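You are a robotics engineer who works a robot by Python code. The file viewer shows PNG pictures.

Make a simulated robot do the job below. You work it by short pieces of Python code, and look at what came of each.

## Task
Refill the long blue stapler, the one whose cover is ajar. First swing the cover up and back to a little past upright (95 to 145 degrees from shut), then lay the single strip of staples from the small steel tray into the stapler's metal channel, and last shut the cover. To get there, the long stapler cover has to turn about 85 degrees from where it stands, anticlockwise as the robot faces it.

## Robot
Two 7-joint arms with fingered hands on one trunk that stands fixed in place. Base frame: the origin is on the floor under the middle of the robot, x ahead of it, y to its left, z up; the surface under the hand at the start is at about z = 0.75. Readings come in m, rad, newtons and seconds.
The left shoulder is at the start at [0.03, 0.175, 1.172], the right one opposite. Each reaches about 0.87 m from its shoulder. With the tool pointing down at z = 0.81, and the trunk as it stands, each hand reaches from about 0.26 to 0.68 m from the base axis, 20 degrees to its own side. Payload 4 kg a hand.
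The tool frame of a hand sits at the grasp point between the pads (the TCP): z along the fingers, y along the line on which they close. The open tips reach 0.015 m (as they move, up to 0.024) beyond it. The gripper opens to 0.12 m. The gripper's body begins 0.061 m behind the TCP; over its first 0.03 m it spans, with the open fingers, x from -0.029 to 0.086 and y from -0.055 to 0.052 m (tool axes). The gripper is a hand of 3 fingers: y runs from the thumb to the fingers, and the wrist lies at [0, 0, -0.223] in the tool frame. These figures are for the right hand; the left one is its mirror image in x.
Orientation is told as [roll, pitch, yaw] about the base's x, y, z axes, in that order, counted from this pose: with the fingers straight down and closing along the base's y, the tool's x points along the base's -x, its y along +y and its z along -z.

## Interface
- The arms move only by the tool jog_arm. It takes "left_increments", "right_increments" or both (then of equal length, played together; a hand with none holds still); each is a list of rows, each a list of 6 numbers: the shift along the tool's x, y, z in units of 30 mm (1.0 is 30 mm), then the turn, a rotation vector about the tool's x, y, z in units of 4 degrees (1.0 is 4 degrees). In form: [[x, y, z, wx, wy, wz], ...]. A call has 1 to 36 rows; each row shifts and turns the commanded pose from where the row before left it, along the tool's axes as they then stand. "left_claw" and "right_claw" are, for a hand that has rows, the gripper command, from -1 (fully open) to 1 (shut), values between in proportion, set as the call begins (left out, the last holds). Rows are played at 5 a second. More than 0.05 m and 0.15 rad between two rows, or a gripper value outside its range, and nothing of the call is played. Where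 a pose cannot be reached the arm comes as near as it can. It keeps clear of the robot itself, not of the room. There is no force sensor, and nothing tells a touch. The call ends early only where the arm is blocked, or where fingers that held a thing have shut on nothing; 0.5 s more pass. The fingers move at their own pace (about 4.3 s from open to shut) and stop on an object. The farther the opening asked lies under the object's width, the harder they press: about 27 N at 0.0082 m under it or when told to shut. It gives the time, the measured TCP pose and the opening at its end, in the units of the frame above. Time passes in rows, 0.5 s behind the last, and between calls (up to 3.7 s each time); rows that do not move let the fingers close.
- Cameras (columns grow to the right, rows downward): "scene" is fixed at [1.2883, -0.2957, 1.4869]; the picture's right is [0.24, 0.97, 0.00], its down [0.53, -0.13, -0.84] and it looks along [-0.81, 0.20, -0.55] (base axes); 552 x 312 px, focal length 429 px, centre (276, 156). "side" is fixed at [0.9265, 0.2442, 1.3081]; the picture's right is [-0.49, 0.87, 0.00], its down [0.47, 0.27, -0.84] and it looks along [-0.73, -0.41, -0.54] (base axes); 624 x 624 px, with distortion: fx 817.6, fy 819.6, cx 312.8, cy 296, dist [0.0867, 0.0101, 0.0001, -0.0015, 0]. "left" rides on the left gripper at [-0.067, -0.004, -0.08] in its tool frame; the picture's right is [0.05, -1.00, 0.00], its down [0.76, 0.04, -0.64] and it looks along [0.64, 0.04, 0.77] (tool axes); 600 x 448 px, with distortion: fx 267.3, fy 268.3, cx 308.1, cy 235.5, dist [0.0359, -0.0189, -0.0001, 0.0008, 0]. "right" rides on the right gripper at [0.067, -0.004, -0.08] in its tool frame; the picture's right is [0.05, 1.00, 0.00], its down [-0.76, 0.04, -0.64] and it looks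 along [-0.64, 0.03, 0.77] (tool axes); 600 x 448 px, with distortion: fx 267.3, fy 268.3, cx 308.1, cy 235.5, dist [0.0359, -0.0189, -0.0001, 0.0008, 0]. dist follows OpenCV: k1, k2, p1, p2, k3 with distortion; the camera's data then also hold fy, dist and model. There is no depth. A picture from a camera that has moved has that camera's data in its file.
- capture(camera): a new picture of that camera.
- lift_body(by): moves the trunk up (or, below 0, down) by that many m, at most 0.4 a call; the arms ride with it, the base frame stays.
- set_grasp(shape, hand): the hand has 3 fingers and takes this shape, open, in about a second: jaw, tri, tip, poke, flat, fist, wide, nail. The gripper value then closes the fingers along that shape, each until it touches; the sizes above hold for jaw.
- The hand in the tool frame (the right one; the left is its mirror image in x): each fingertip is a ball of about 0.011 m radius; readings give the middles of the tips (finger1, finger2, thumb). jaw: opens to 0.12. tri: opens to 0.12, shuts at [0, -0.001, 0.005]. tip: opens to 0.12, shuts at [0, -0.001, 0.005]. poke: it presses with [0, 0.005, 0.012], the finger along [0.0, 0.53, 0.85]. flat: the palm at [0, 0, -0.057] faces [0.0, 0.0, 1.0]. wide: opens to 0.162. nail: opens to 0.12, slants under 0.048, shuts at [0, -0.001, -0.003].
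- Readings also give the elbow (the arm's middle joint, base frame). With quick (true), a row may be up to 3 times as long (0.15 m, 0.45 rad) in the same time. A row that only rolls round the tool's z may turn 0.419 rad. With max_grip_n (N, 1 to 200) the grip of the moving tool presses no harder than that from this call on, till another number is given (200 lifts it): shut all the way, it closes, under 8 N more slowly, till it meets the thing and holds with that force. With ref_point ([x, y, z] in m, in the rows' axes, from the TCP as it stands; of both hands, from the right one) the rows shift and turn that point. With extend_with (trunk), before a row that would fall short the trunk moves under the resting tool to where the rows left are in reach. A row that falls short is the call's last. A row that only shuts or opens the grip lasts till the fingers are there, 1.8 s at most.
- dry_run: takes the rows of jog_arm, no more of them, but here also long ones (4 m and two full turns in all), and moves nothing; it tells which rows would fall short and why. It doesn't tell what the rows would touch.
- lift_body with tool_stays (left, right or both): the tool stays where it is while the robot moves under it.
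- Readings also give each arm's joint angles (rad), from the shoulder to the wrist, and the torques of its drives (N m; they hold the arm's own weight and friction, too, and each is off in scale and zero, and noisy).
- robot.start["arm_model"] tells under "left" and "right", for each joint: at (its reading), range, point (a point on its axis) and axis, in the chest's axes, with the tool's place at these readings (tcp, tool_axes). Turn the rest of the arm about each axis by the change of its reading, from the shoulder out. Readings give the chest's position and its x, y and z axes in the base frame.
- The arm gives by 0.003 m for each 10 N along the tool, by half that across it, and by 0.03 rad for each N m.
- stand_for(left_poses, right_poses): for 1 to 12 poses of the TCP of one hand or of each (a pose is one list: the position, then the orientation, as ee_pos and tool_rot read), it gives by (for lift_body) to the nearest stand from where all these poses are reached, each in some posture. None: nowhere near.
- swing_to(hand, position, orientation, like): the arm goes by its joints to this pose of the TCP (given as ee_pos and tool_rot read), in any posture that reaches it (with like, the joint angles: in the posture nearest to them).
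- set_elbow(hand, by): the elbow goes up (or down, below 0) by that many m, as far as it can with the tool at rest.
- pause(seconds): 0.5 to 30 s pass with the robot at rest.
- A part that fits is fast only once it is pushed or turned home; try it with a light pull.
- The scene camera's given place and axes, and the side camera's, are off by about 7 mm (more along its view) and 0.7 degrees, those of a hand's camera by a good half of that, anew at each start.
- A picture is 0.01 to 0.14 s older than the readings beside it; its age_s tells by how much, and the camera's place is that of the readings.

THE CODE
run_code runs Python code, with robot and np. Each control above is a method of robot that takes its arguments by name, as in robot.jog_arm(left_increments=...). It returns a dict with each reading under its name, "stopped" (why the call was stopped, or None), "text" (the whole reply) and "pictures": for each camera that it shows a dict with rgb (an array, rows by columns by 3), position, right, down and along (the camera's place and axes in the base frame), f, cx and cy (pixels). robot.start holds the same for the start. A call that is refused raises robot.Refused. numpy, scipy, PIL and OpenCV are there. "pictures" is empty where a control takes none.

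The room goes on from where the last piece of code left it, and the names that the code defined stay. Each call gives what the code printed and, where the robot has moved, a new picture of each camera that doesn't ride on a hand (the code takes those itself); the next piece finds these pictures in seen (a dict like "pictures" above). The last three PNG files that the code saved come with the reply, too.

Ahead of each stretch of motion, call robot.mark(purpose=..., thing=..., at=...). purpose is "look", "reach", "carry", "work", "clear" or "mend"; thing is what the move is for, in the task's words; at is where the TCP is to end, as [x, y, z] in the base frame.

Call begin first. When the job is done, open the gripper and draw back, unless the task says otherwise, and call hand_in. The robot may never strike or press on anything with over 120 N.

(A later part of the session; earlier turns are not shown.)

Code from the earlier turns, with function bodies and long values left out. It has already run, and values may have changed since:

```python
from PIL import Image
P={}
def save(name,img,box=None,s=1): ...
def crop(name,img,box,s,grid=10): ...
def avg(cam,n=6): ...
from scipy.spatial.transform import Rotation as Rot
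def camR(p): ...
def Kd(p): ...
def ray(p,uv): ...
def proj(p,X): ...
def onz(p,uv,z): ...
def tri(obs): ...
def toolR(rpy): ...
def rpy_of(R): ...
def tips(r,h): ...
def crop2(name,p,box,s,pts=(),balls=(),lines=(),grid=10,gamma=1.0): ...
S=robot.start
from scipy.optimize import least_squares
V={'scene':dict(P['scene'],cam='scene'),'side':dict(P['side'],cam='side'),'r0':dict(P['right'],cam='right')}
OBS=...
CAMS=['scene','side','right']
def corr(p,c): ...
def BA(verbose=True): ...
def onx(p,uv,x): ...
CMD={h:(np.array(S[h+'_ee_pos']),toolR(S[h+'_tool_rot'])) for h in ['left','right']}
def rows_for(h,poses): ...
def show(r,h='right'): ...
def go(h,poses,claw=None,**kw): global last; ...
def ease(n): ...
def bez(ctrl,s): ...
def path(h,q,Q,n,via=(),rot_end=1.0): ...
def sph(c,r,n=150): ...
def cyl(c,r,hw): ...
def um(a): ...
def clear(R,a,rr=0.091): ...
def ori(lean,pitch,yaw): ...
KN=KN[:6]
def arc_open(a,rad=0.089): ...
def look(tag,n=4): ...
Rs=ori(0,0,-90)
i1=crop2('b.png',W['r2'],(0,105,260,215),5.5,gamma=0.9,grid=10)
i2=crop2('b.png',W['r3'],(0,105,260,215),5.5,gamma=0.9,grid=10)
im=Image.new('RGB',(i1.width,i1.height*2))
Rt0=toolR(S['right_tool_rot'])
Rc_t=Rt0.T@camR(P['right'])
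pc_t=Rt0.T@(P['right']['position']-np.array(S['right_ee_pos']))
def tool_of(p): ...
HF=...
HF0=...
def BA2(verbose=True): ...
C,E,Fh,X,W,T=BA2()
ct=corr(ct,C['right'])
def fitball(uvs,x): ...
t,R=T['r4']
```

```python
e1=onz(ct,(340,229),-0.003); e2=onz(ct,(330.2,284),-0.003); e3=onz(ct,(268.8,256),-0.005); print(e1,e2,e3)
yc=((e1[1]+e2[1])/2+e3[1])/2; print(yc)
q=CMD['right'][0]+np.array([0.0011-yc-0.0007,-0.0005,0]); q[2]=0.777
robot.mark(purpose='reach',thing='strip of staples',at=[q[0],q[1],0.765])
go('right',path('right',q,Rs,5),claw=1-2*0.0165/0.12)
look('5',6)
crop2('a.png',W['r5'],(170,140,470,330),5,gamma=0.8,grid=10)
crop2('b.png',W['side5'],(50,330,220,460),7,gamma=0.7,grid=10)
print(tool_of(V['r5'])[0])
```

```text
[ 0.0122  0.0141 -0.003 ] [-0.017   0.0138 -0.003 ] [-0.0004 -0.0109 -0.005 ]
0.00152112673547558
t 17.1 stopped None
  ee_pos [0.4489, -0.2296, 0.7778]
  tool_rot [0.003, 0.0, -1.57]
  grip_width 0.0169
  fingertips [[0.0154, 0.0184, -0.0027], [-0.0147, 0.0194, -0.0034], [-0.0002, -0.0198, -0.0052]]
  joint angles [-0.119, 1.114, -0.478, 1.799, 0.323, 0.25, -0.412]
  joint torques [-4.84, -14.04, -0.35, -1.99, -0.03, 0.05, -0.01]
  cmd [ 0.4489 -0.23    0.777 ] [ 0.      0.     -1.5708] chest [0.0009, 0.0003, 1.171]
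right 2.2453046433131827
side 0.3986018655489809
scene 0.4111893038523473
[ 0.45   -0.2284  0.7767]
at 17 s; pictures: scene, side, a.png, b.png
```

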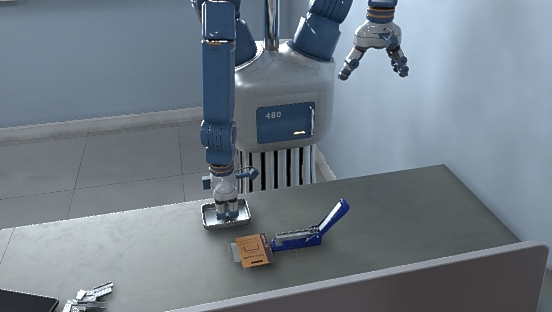

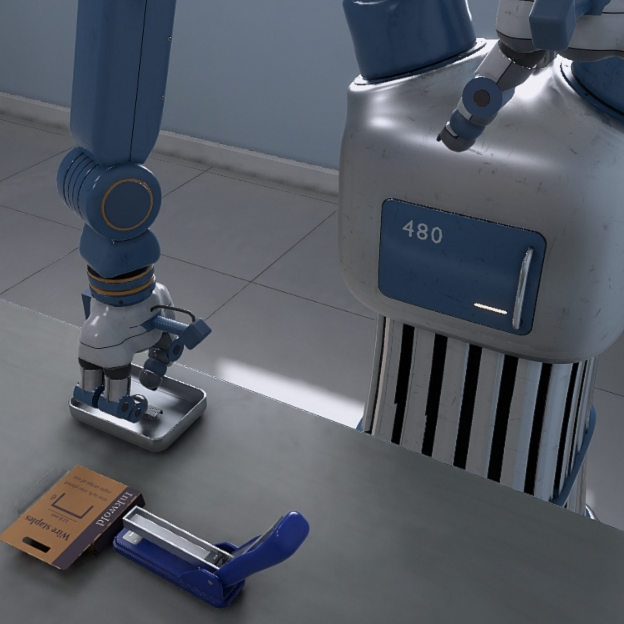

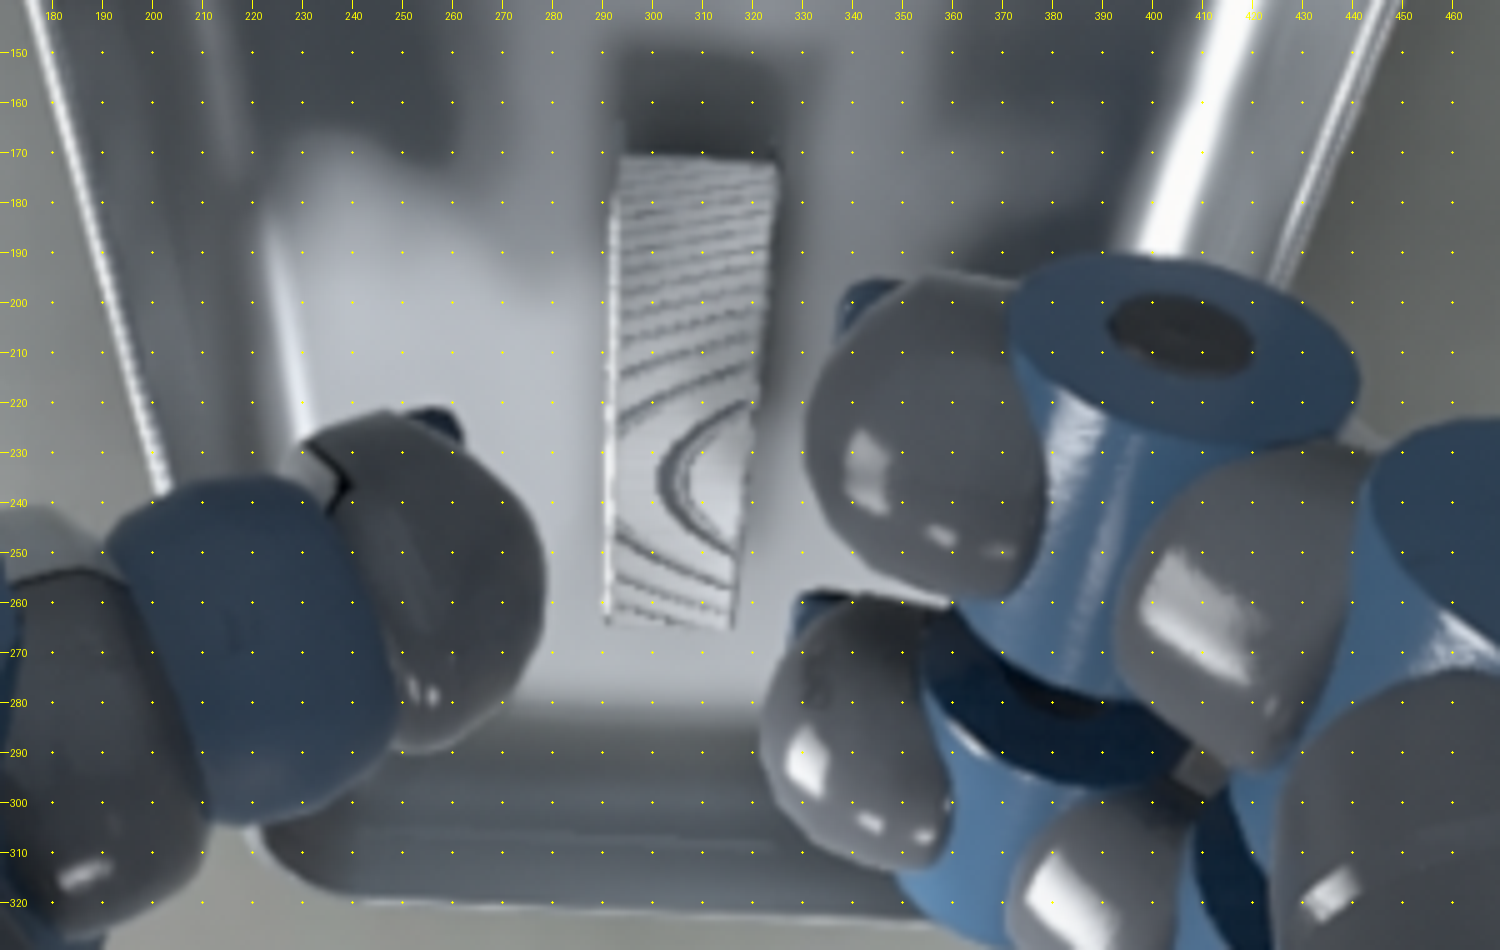

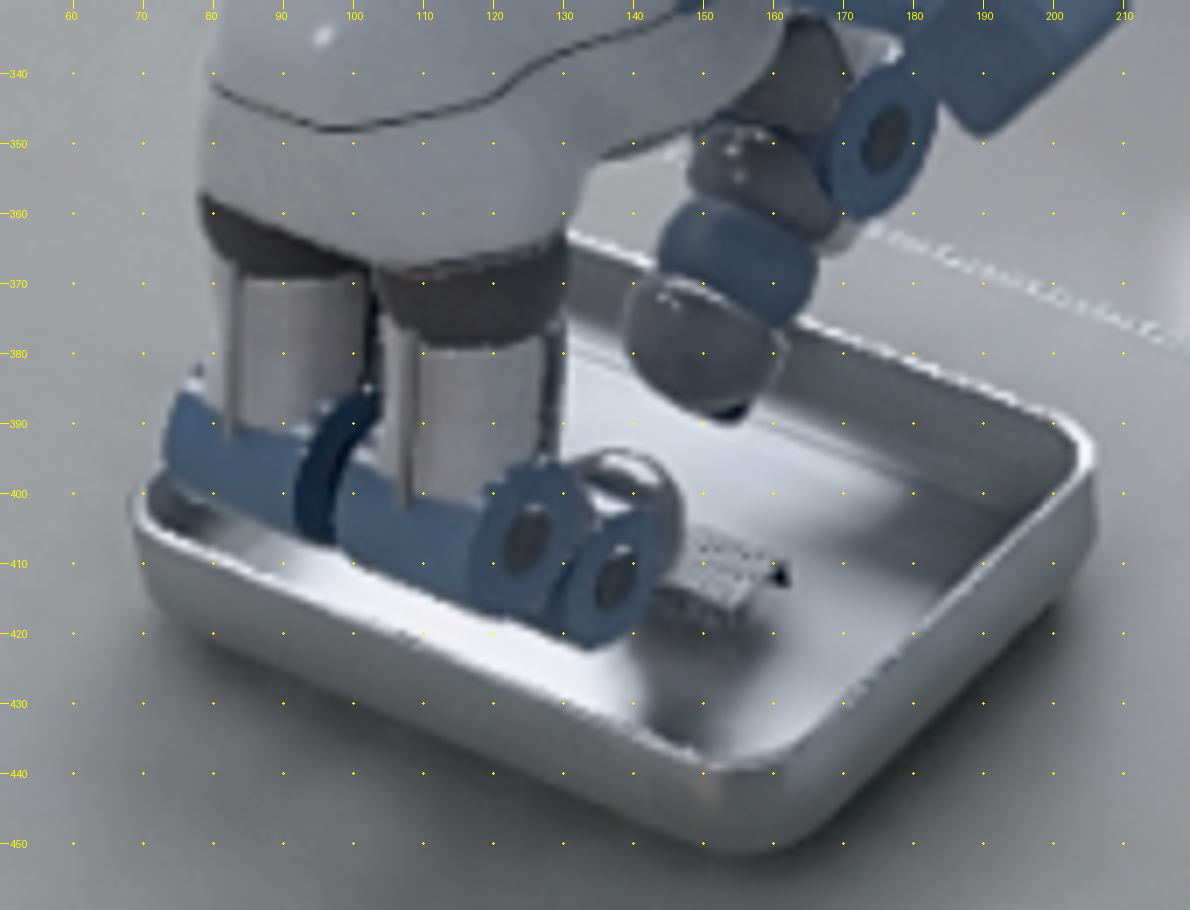

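```python
cs=[(292.2,170.2),(325.2,171.8),(316.2,265.7),(290.3,264.5)]
for z in (0.012,0.0135,0.015):
    Q=np.array([onz(ct,uv,z) for uv in cs]); print(z,Q[:,:2].ravel(),'L',Q[0,0]-Q[3,0],Q[1,0]-Q[2,0],'W',Q[1,1]-Q[0,1],Q[2,1]-Q[3,1])
print(onz(ct,(330.5,229),-0.003),onz(ct,(321.7,284),-0.003),onz(ct,(278.7,256),-0.005))
print('knuckle',onz(ct,(441.7,216),-0.008),'rim',onz(ct,(424.5,193),0.0042),onz(ct,(202,237),0.0042))
```

```text
0.012 [ 0.026  -0.0036  0.0261  0.0082 -0.022   0.0085 -0.022  -0.0037] L 0.048002072916567474 0.04810948030781252 W 0.011814336945655162 0.012260115486155753
0.0135 [ 0.0253 -0.0036  0.0253  0.0084 -0.0236  0.0087 -0.0236 -0.0038] L 0.04881675044221361 0.04892598072114703 W 0.012014846511289236 0.01246819067836167
0.015 [ 0.0245 -0.0037  0.0246  0.0085 -0.0252  0.0088 -0.0251 -0.0039] L 0.04963142796785975 0.04974248113448155 W 0.01221535607692331 0.01267626587056759
[ 0.012   0.0108 -0.003 ] [-0.0173  0.0103 -0.003 ] [-0.0002 -0.0073 -0.005 ]
knuckle [ 0.0231  0.0438 -0.008 ] rim [0.0239 0.0422 0.0042] [-0.0006 -0.0382  0.0042]
at 17 s; pictures: none, as the robot has not moved
```

```python
q0=CMD['right'][0]; q=q0+np.array([-0.0013,0,0]); q[2]=0.7642
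go('right',path('right',q,Rs,5,via=[q0+[-0.0013,0,-0.002]]))
look('6',6)
crop2('a.png',W['r6'],(170,140,470,330),5,gamma=0.8,grid=10)
crop2('b.png',W['side6'],(50,330,220,460),7,gamma=0.7,grid=10)
print(tool_of(V['r6'])[0])
```

```text
t 18.6 stopped None
  ee_pos [0.4477, -0.2302, 0.7684]
  tool_rot [0.003, 0.0, -1.57]
  grip_width 0.0162
  fingertips [[0.0151, 0.0176, -0.0034], [-0.0152, 0.0181, -0.0031], [-0.0004, -0.0191, -0.007]]
  joint angles [-0.101, 1.138, -0.468, 1.784, 0.323, 0.237, -0.414]
  joint torques [-3.89, -11.78, -0.24, -1.06, -0.03, -0.16, -0.03]
  cmd [ 0.4476 -0.23    0.7642] [ 0.      0.     -1.5708] chest [0.0003, 0.0006, 1.1711]
right 3.60492130495999
side 0.39890106221236027
scene 0.4104809240678806
[ 0.4484 -0.2289  0.7672]
at 19 s; pictures: scene, side, a.png, b.png
```

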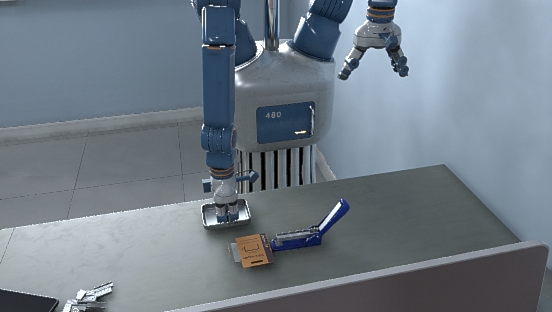

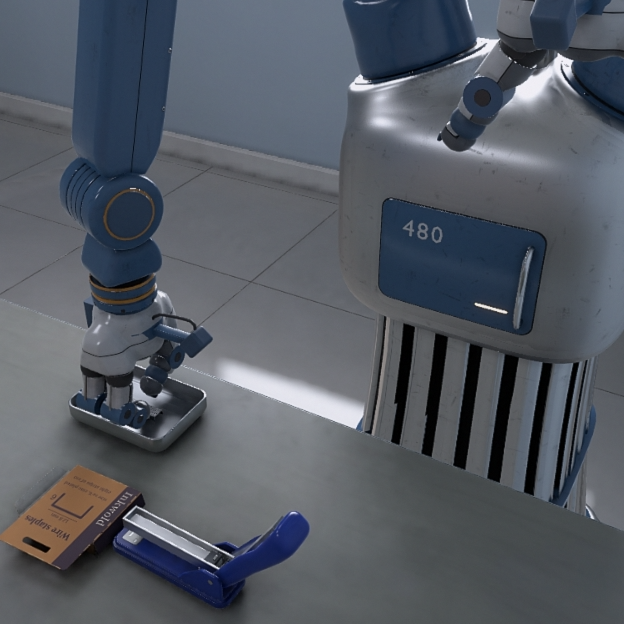

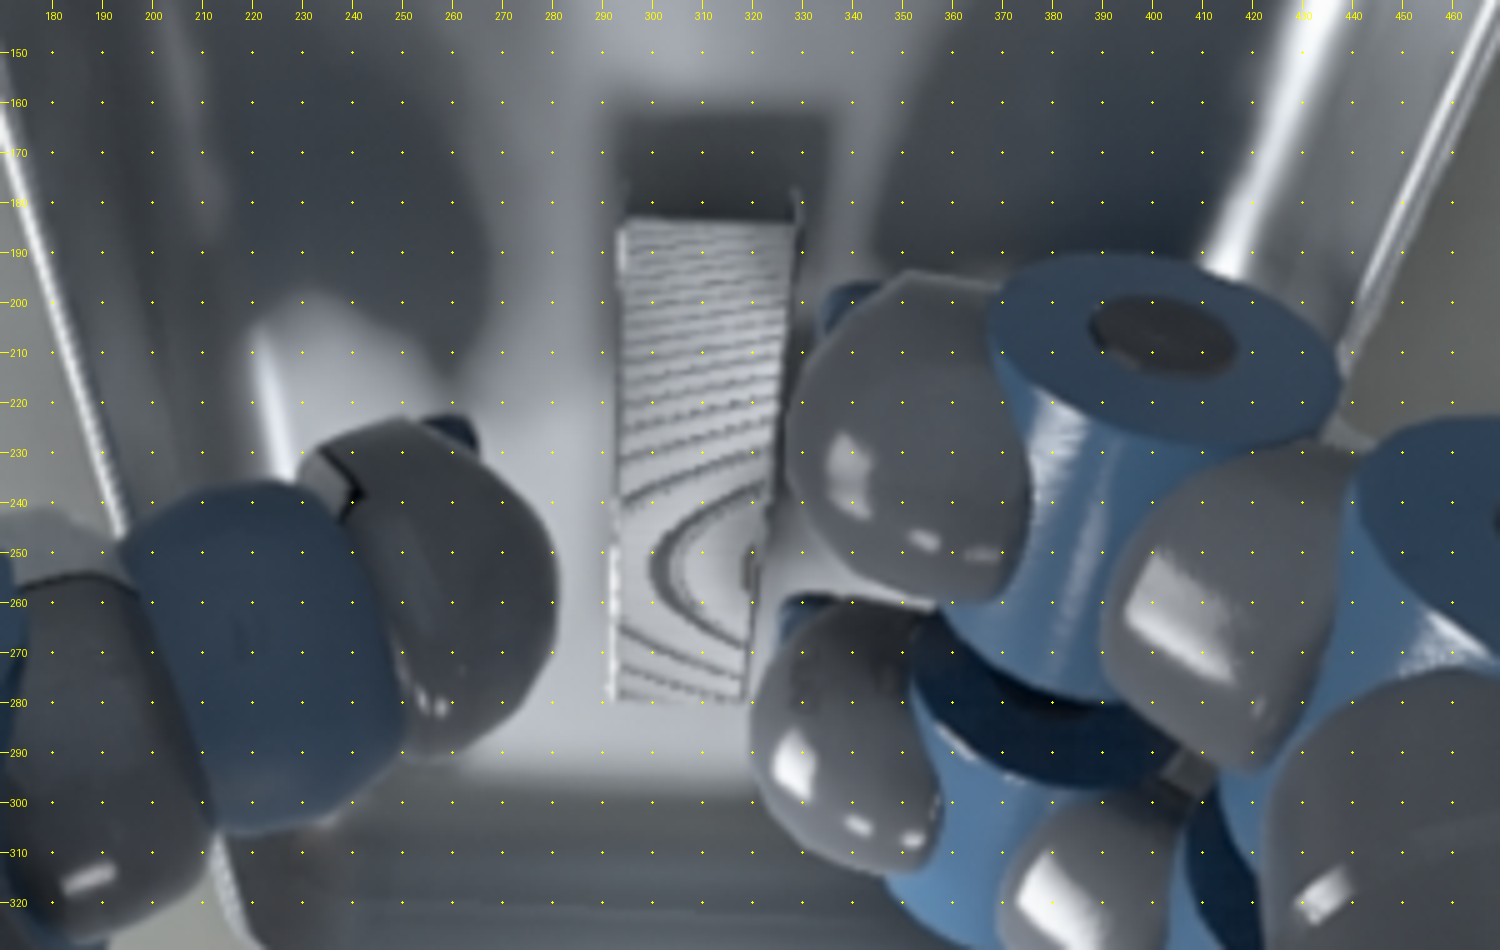

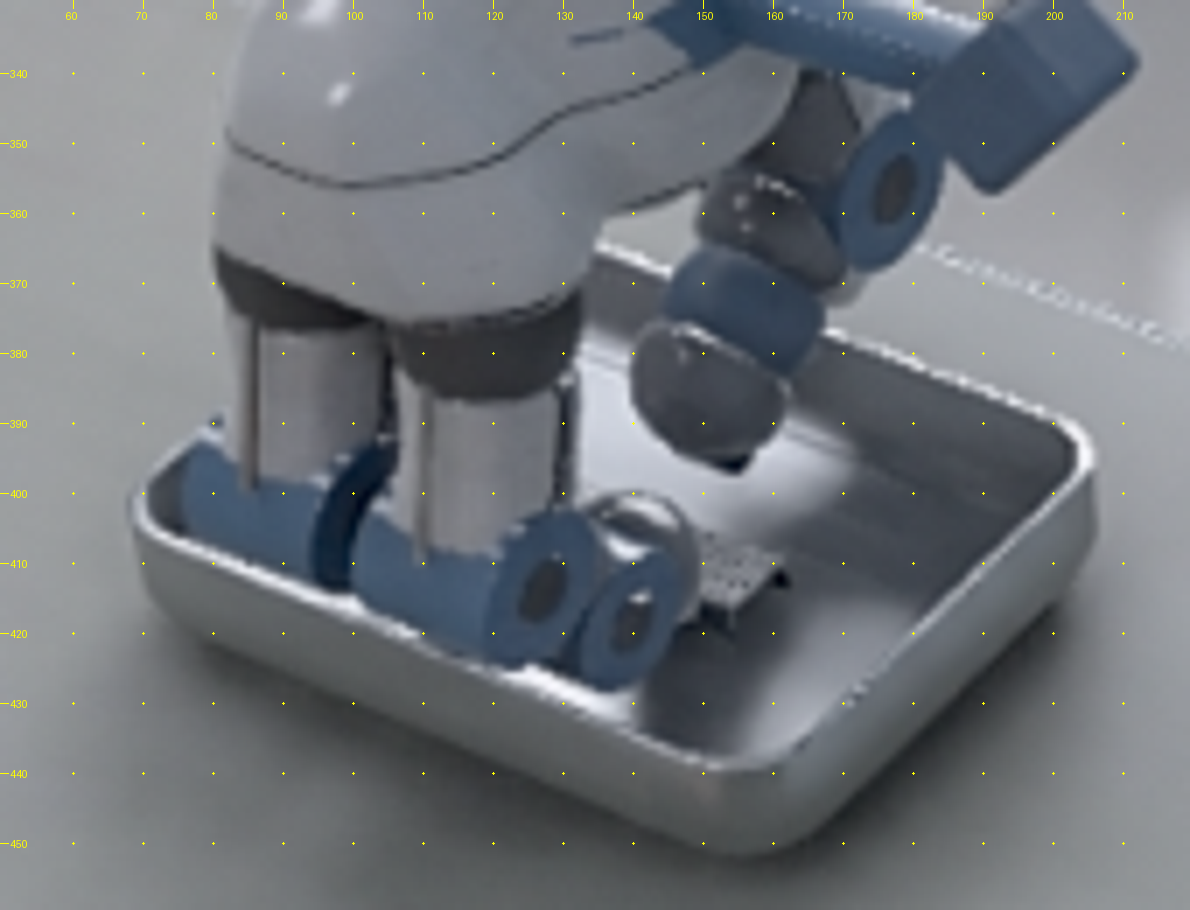

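```python
cs6=[(293.3,182.8),(329.8,184.3),(319,280.5),(291,279.5)]
for z in (0.004,0.0055,0.007):
    Q=np.array([onz(ct,uv,z) for uv in cs6]); print(z,Q[:,:2].ravel(),'L',Q[0,0]-Q[3,0],Q[1,0]-Q[2,0],'W',Q[1,1]-Q[0,1],Q[2,1]-Q[3,1])
o=least_squares(lambda d:(proj(dict(W['r6'],position=W['r6']['position']+d),[X[k] for k in ['S_np','S_fp','S_fm','S_nm']])-cs6).ravel(),np.zeros(3),x_scale=0.001); print(o.x,o.fun)
w6=dict(W['r6'],position=W['r6']['position']+o.x)
print('nail',tri([(w6,(262,223.5)),(W['side6'],(154.3,396.8))]))
print('leg',tri([(w6,(294.5,176.5)),(W['side6'],(162.5,413.8))]),tri([(w6,(328,177)),(W['side6'],(154.3,421.5))]))
print('knuckle cap',tri([(w6,(402,207)),(W['side6'],(139.3,418))]))
crop2('a.png',W['side6'],(125,365,175,435),16,gamma=0.7,grid=5)
crop2('b.png',W['r6'],(220,160,380,300),8,gamma=0.55,grid=10)
```

```text
0.004 [ 0.0254 -0.0028  0.0256  0.0095 -0.0232  0.0098 -0.0233 -0.0029] L 0.04876137448233487 0.04878409765231298 W 0.01228436381697822 0.012683865383791064
0.0055 [ 0.0246 -0.0028  0.0247  0.0097 -0.025   0.0099 -0.0251 -0.003 ] L 0.04967130143921795 0.04969444864205257 W 0.012513600049629477 0.012920556641014932
0.007 [ 0.0238 -0.0029  0.0239  0.0099 -0.0267  0.0101 -0.0268 -0.003 ] L 0.05058122839610103 0.05060479963179217 W 0.012742836282280734 0.013157247898238798
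[-0.      0.0009  0.0021] [-0.3101  0.0498  1.0267  0.1506 -1.0559 -0.1419  0.0937 -0.1249]
nail (array([ 0.4338, -0.2225,  0.763 ]), [array([0. , 0.8]), array([0.2, 0.2])])
leg (array([ 0.4456, -0.2039,  0.7574]), [array([-0.3, -1.1]), array([-0.4, -0.2])]) (array([ 0.458 , -0.2043,  0.7563]), [array([-0.1, -0.3]), array([-0.1, -0.1])])
knuckle cap (array([ 0.4792, -0.2025,  0.7776]), [array([0. , 0.9]), array([0.2, 0.2])])
at 19 s; pictures: a.png, b.png
```

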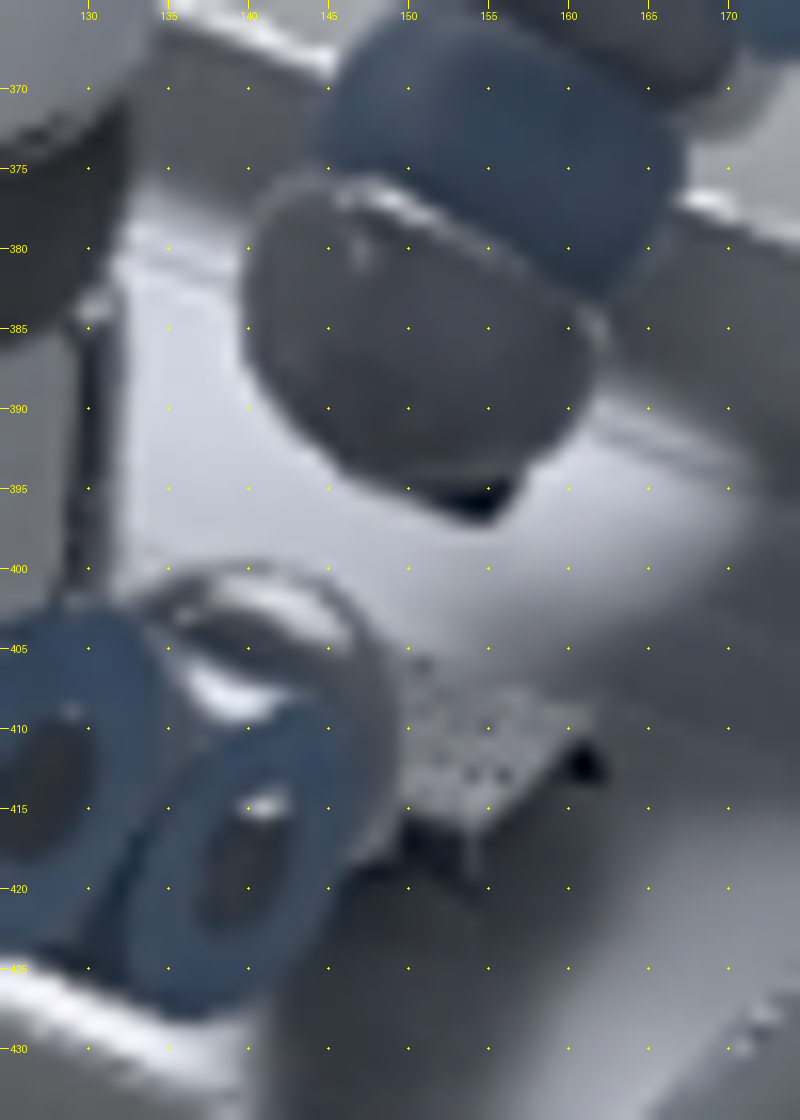

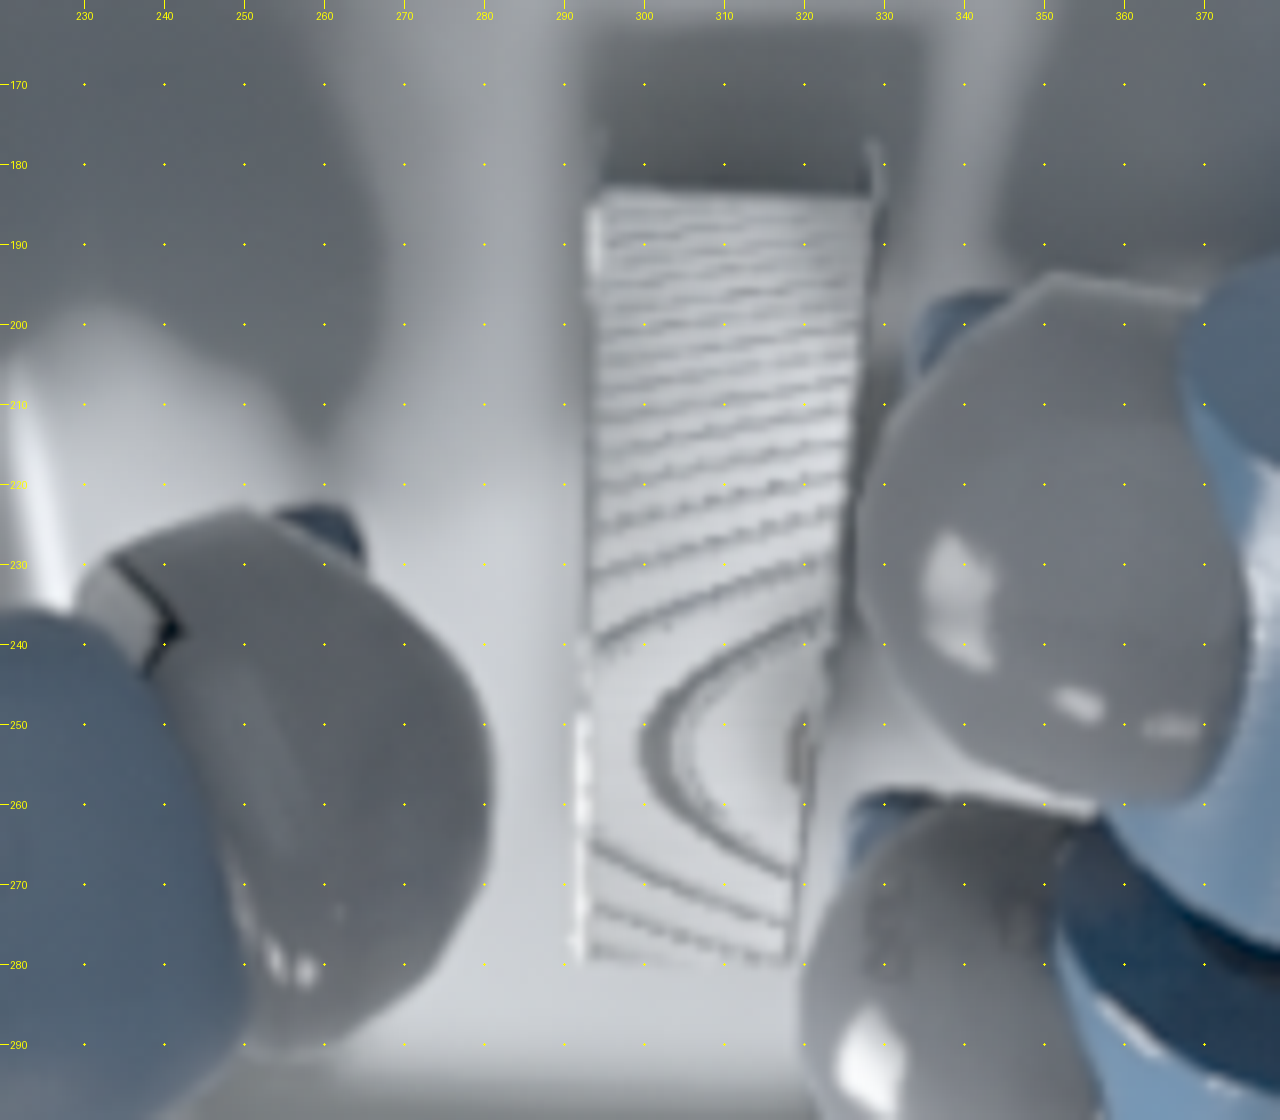

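```python
print('thumb ball',tri([(w6,(248,257.5)),(W['side6'],(150.7,384.7))]))
print('f1 ball',tri([(w6,(359,227)),(W['side6'],(138.8,410.5))]))
print('thumb mid cap',tri([(w6,(118,274)),(W['side6'],(177,356.5))]))
print('f mid cap',tri([(w6,(494,252)),(W['side6'],(127.3,413.5))]))
for z in (0.760,0.762,0.764): print(z,onz(w6,(336,197.5),z),onz(w6,(327,259.5),z))
print(onz(w6,(326.5,228),0.772),onz(w6,(281,257),0.774))
crop2('b.png',W['r6'],(0,0,600,448),2.5,gamma=0.7,grid=50)
```

```text
thumb ball (array([ 0.4297, -0.2295,  0.7739]), [array([ 0.2, -0.9]), array([-0.2, -0.3])])
f1 ball (array([ 0.4683, -0.2127,  0.7748]), [array([0. , 0.2]), array([0.1, 0.1])])
thumb mid cap (array([ 0.4011, -0.215 ,  0.7968]), [array([ 1.5, -0.9]), array([ 0.1, -0.4])])
f mid cap (array([ 0.4959, -0.2009,  0.7971]), [array([ 0. , -1.5]), array([-0.2, -0.3])])
0.76 [ 0.4614 -0.2107  0.76  ] [ 0.4613 -0.243   0.76  ]
0.762 [ 0.4611 -0.2095  0.762 ] [ 0.461  -0.2411  0.762 ]
0.764 [ 0.4608 -0.2082  0.764 ] [ 0.4607 -0.2391  0.764 ]
[ 0.4578 -0.2159  0.772 ] [ 0.442 -0.229  0.774]
at 19 s; pictures: b.png
```

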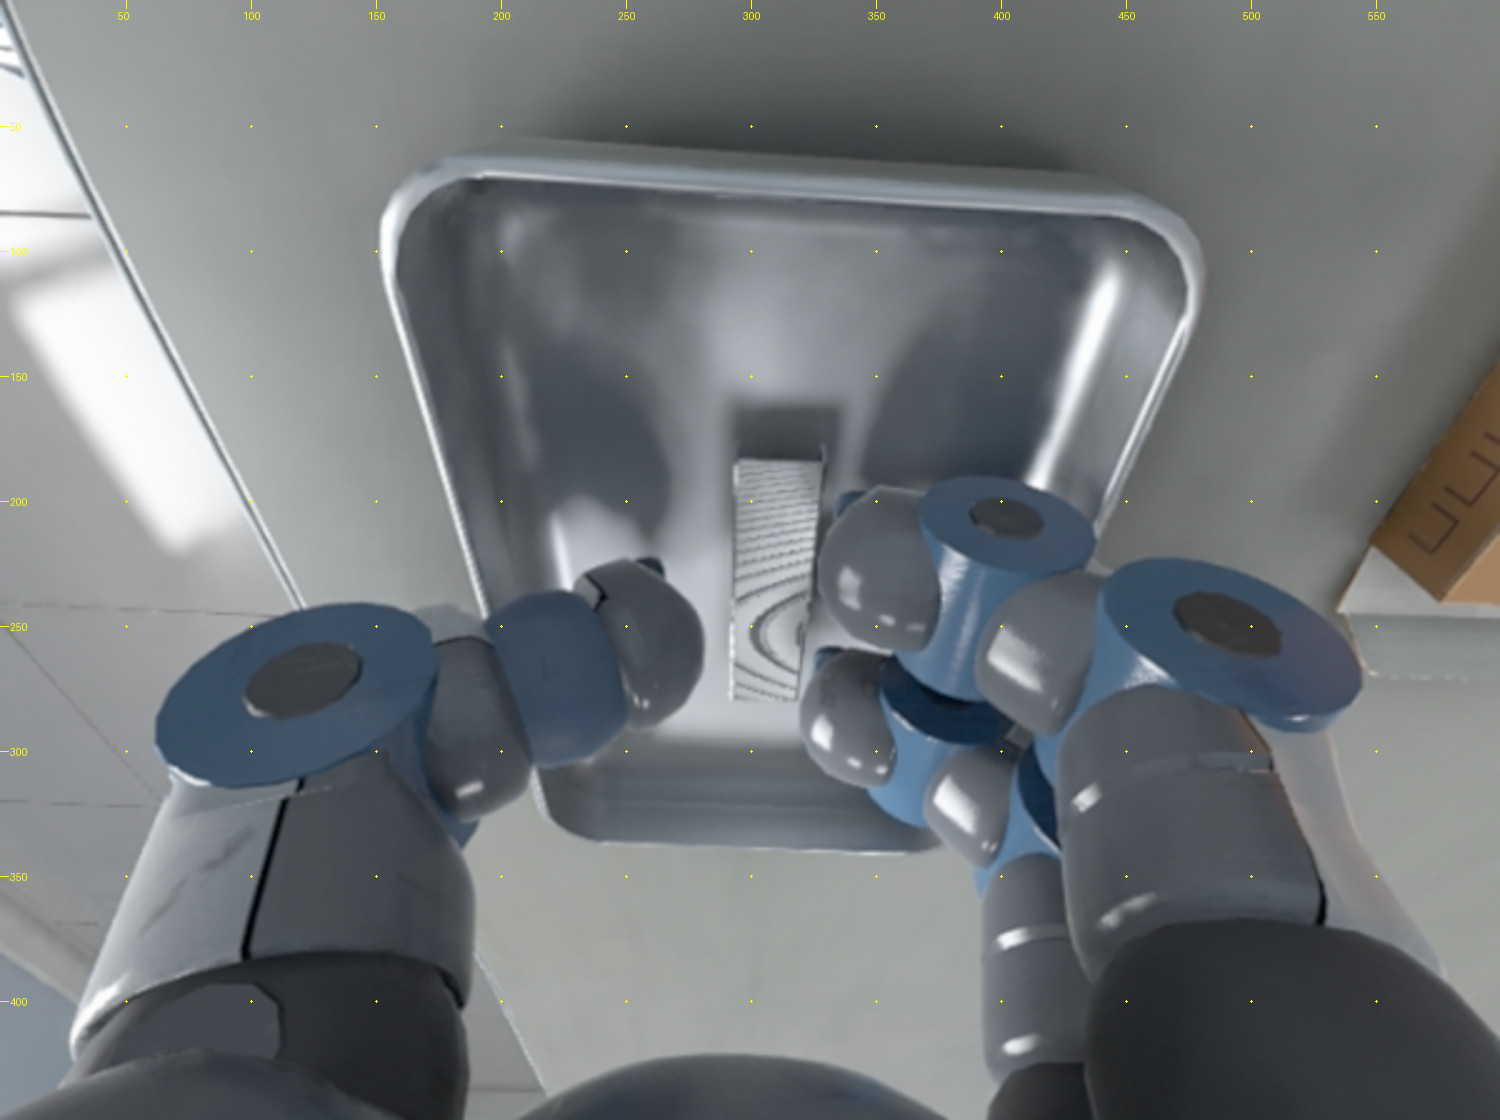

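```python
q0=CMD['right'][0]; q=q0+np.array([0.0015,0,-0.001])
robot.mark(purpose='reach',thing='strip of staples',at=q.tolist())
go('right',path('right',q,Rs,2)+[(q,Rs)]*2,claw=1.0,max_grip_n=5)
look('7',6)
crop2('a.png',W['r7'],(220,160,380,320),7,gamma=0.7,grid=10)
crop2('b.png',W['side7'],(50,330,220,460),7,gamma=0.7,grid=10)
print(tool_of(V['r7'])[0])
```

```text
t 20.1 stopped None
  ee_pos [0.4497, -0.2288, 0.766]
  tool_rot [0.005, 0.0, -1.57]
  grip_width 0.0
  fingertips [[0.0148, 0.006, -0.0032], [-0.0153, 0.0058, -0.0028], [-0.0003, -0.0115, -0.0052]]
  joint angles [-0.099, 1.141, -0.468, 1.777, 0.325, 0.237, -0.412]
  joint torques [-4.04, -12.07, -0.09, -1.11, -0.05, -0.09, -0.04]
  cmd [ 0.4491 -0.23    0.7632] [ 0.      0.     -1.5708] chest [0.0, 0.0005, 1.1717]
right 2.794120251655575
side 0.3979807863521806
scene 0.4104383438622569
[ 0.4514 -0.2289  0.7671]
at 20 s; pictures: scene, side, a.png, b.png
```

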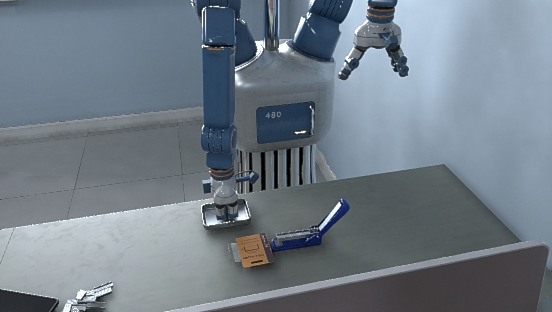

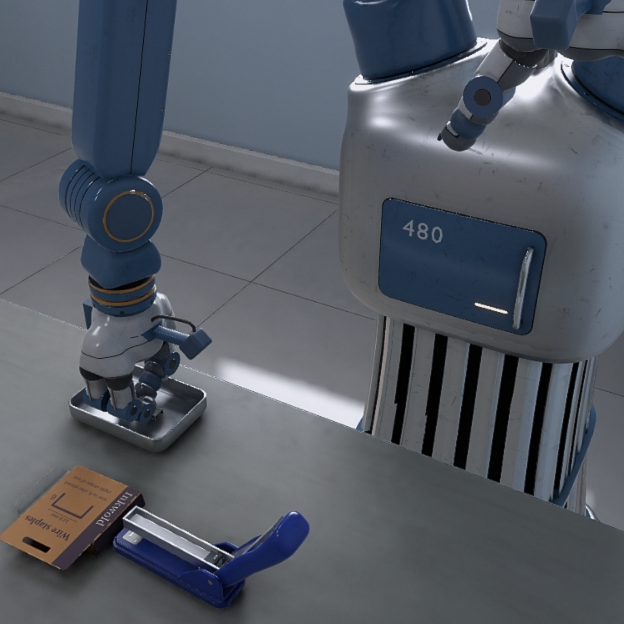

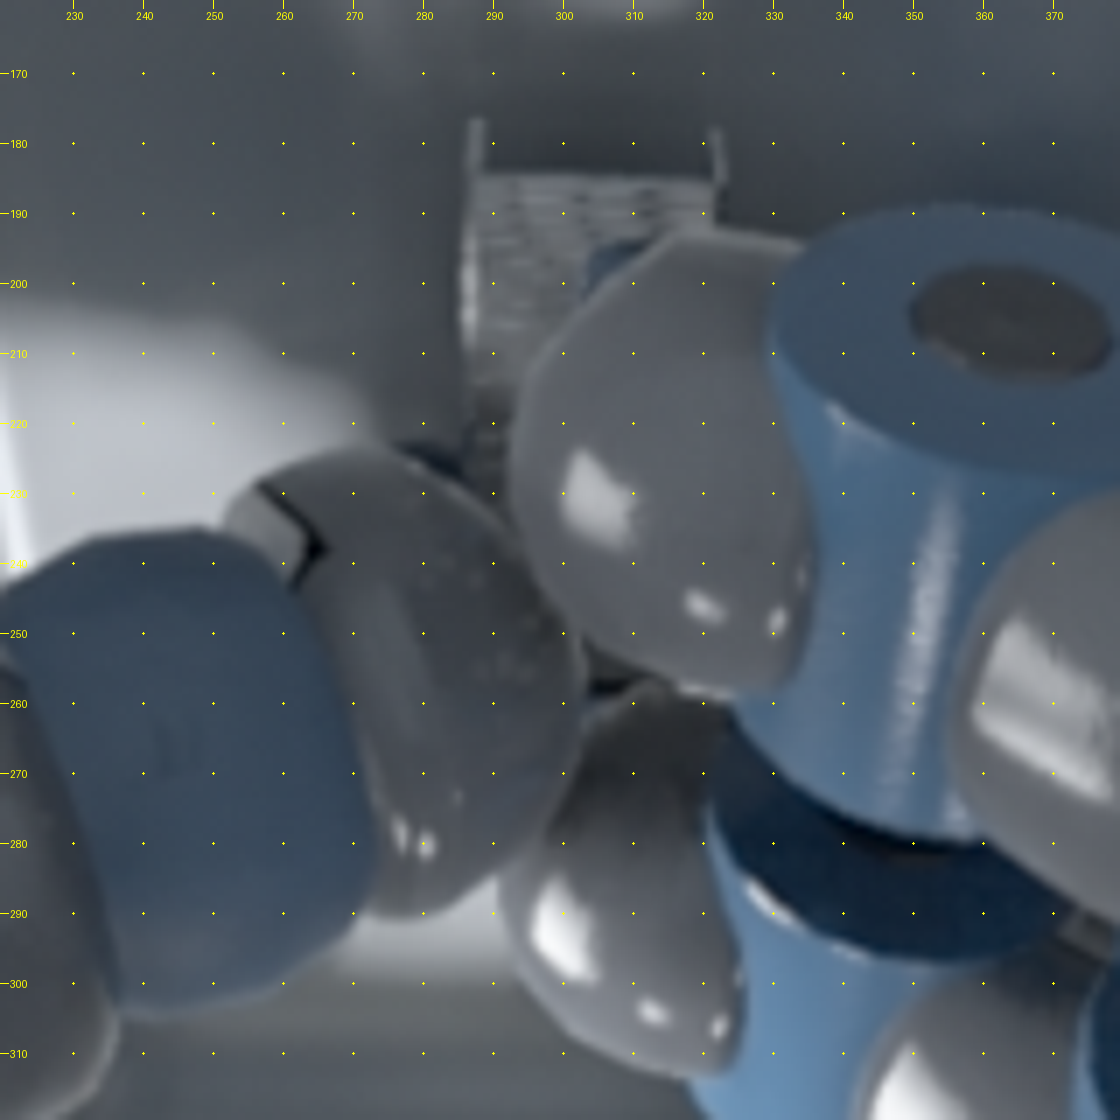

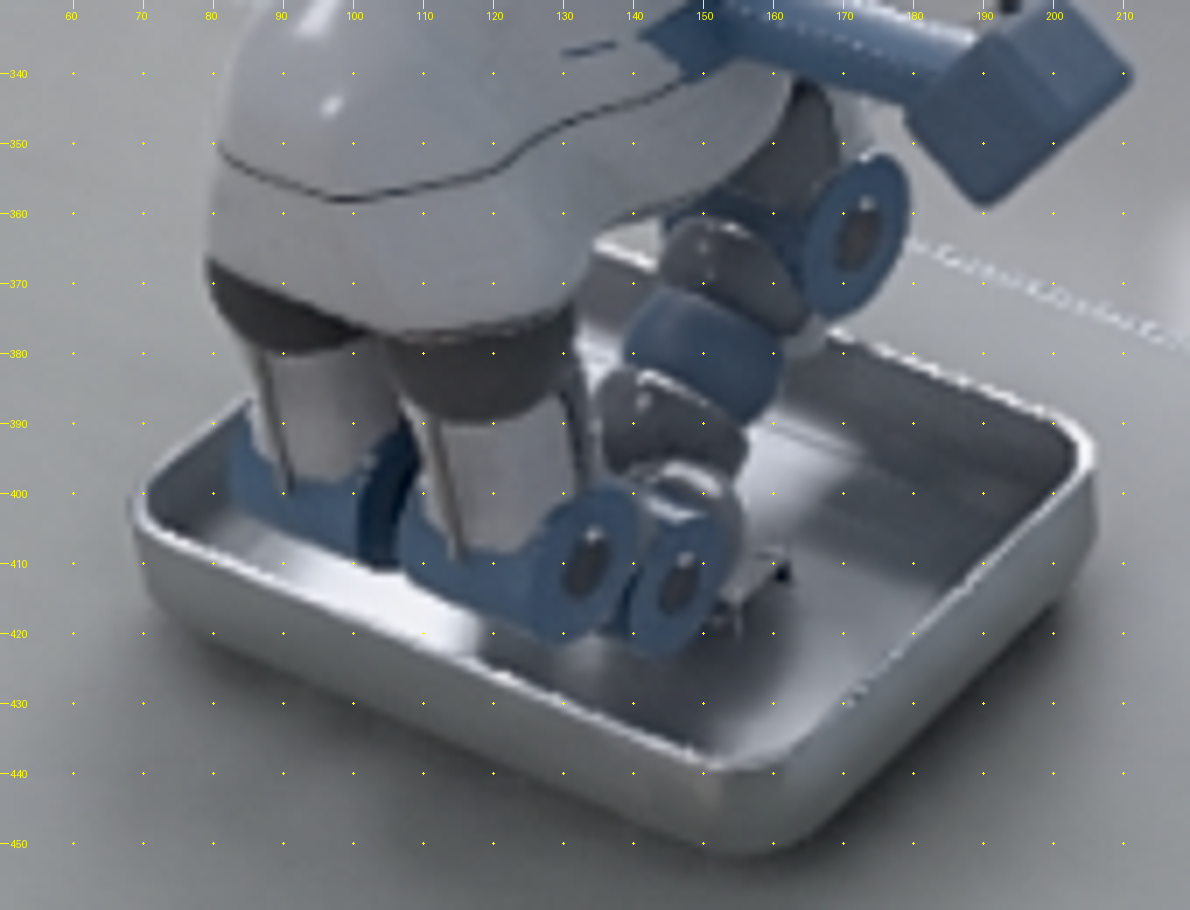

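```python
q=CMD['right'][0].copy(); q[2]=0.802
robot.mark(purpose='mend',thing='strip of staples',at=q.tolist())
go('right',path('right',q,Rs,5),claw=1-2*0.016/0.12,max_grip_n=20)
last=robot.set_grasp(shape='jaw',hand='right'); show(last)
Rj=ori(0,-6,-90); print(Rj)
q2=q+np.array([-0.001,0,-0.004])
robot.mark(purpose='reach',thing='strip of staples',at=[q2[0],q2[1],0.776])
go('right',path('right',q2,Rj,16),claw=1-2*0.022/0.12)
look('8',6)
crop2('a.png',W['r8'],(170,110,470,330),5,gamma=0.8,grid=10)
crop2('b.png',W['side8'],(50,330,220,460),7,gamma=0.7,grid=10)
print(tool_of(V['r8'])[0],tips(last,'right'))
```

```text
t 21.6 stopped None
  ee_pos [0.4492, -0.2294, 0.802]
  tool_rot [0.003, 0.0, -1.57]
  grip_width 0.0153
  fingertips [[0.0151, 0.0187, -0.0037], [-0.0142, 0.0176, -0.0032], [0.0005, -0.0203, -0.0047]]
  joint angles [-0.155, 1.054, -0.503, 1.838, 0.311, 0.279, -0.398]
  joint torques [-5.29, -14.26, -0.66, -2.21, -0.06, 0.15, 0.0]
  cmd [ 0.4491 -0.23    0.802 ] [ 0.      0.     -1.5708] chest [0.0001, 0.0006, 1.1712]
t 22.5 stopped None
  ee_pos [0.4493, -0.2294, 0.8019]
  tool_rot [0.003, 0.0, -1.57]
  grip_width 0.1181
  fingertips [[0.0152, 0.0659, 0.006], [-0.0152, 0.0673, 0.0059], [0.0003, -0.0692, 0.0038]]
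  joint angles [-0.155, 1.054, -0.503, 1.838, 0.311, 0.281, -0.398]
  joint torques [-4.95, -14.02, -0.43, -1.97, -0.04, 0.05, -0.03]
  cmd [ 0.4491 -0.23    0.802 ] [ 0.      0.     -1.5708] chest [0.0001, 0.0006, 1.1712]
[[-0.      0.9945  0.1045]
 [ 1.      0.      0.    ]
 [-0.      0.1045 -0.9945]]
t 26.1 stopped None
  ee_pos [0.4493, -0.2294, 0.7981]
  tool_rot [0.104, -0.003, -1.573]
  grip_width 0.0224
  fingertips [[0.0147, 0.0208, 0.0054], [-0.0151, 0.0208, 0.0047], [0.0005, -0.0238, 0.003]]
  joint angles [-0.101, 1.019, -0.435, 1.922, 0.311, 0.099, -0.435]
  joint torques [-5.02, -13.92, -0.16, -2.07, -0.06, 0.03, 0.0]
  cmd [ 0.4481 -0.23    0.798 ] [ 0.1047  0.     -1.5708] chest [0.0001, 0.0006, 1.1712]
right 5.382401425388645
side 0.3991583114179268
scene 0.4107625340641645
[ 0.4497 -0.2282  0.7981] [[ 0.4706 -0.2148  0.7948]
 [ 0.4704 -0.2446  0.7956]
 [ 0.4259 -0.2289  0.7926]]
at 26 s; pictures: scene, side, a.png, b.png
```

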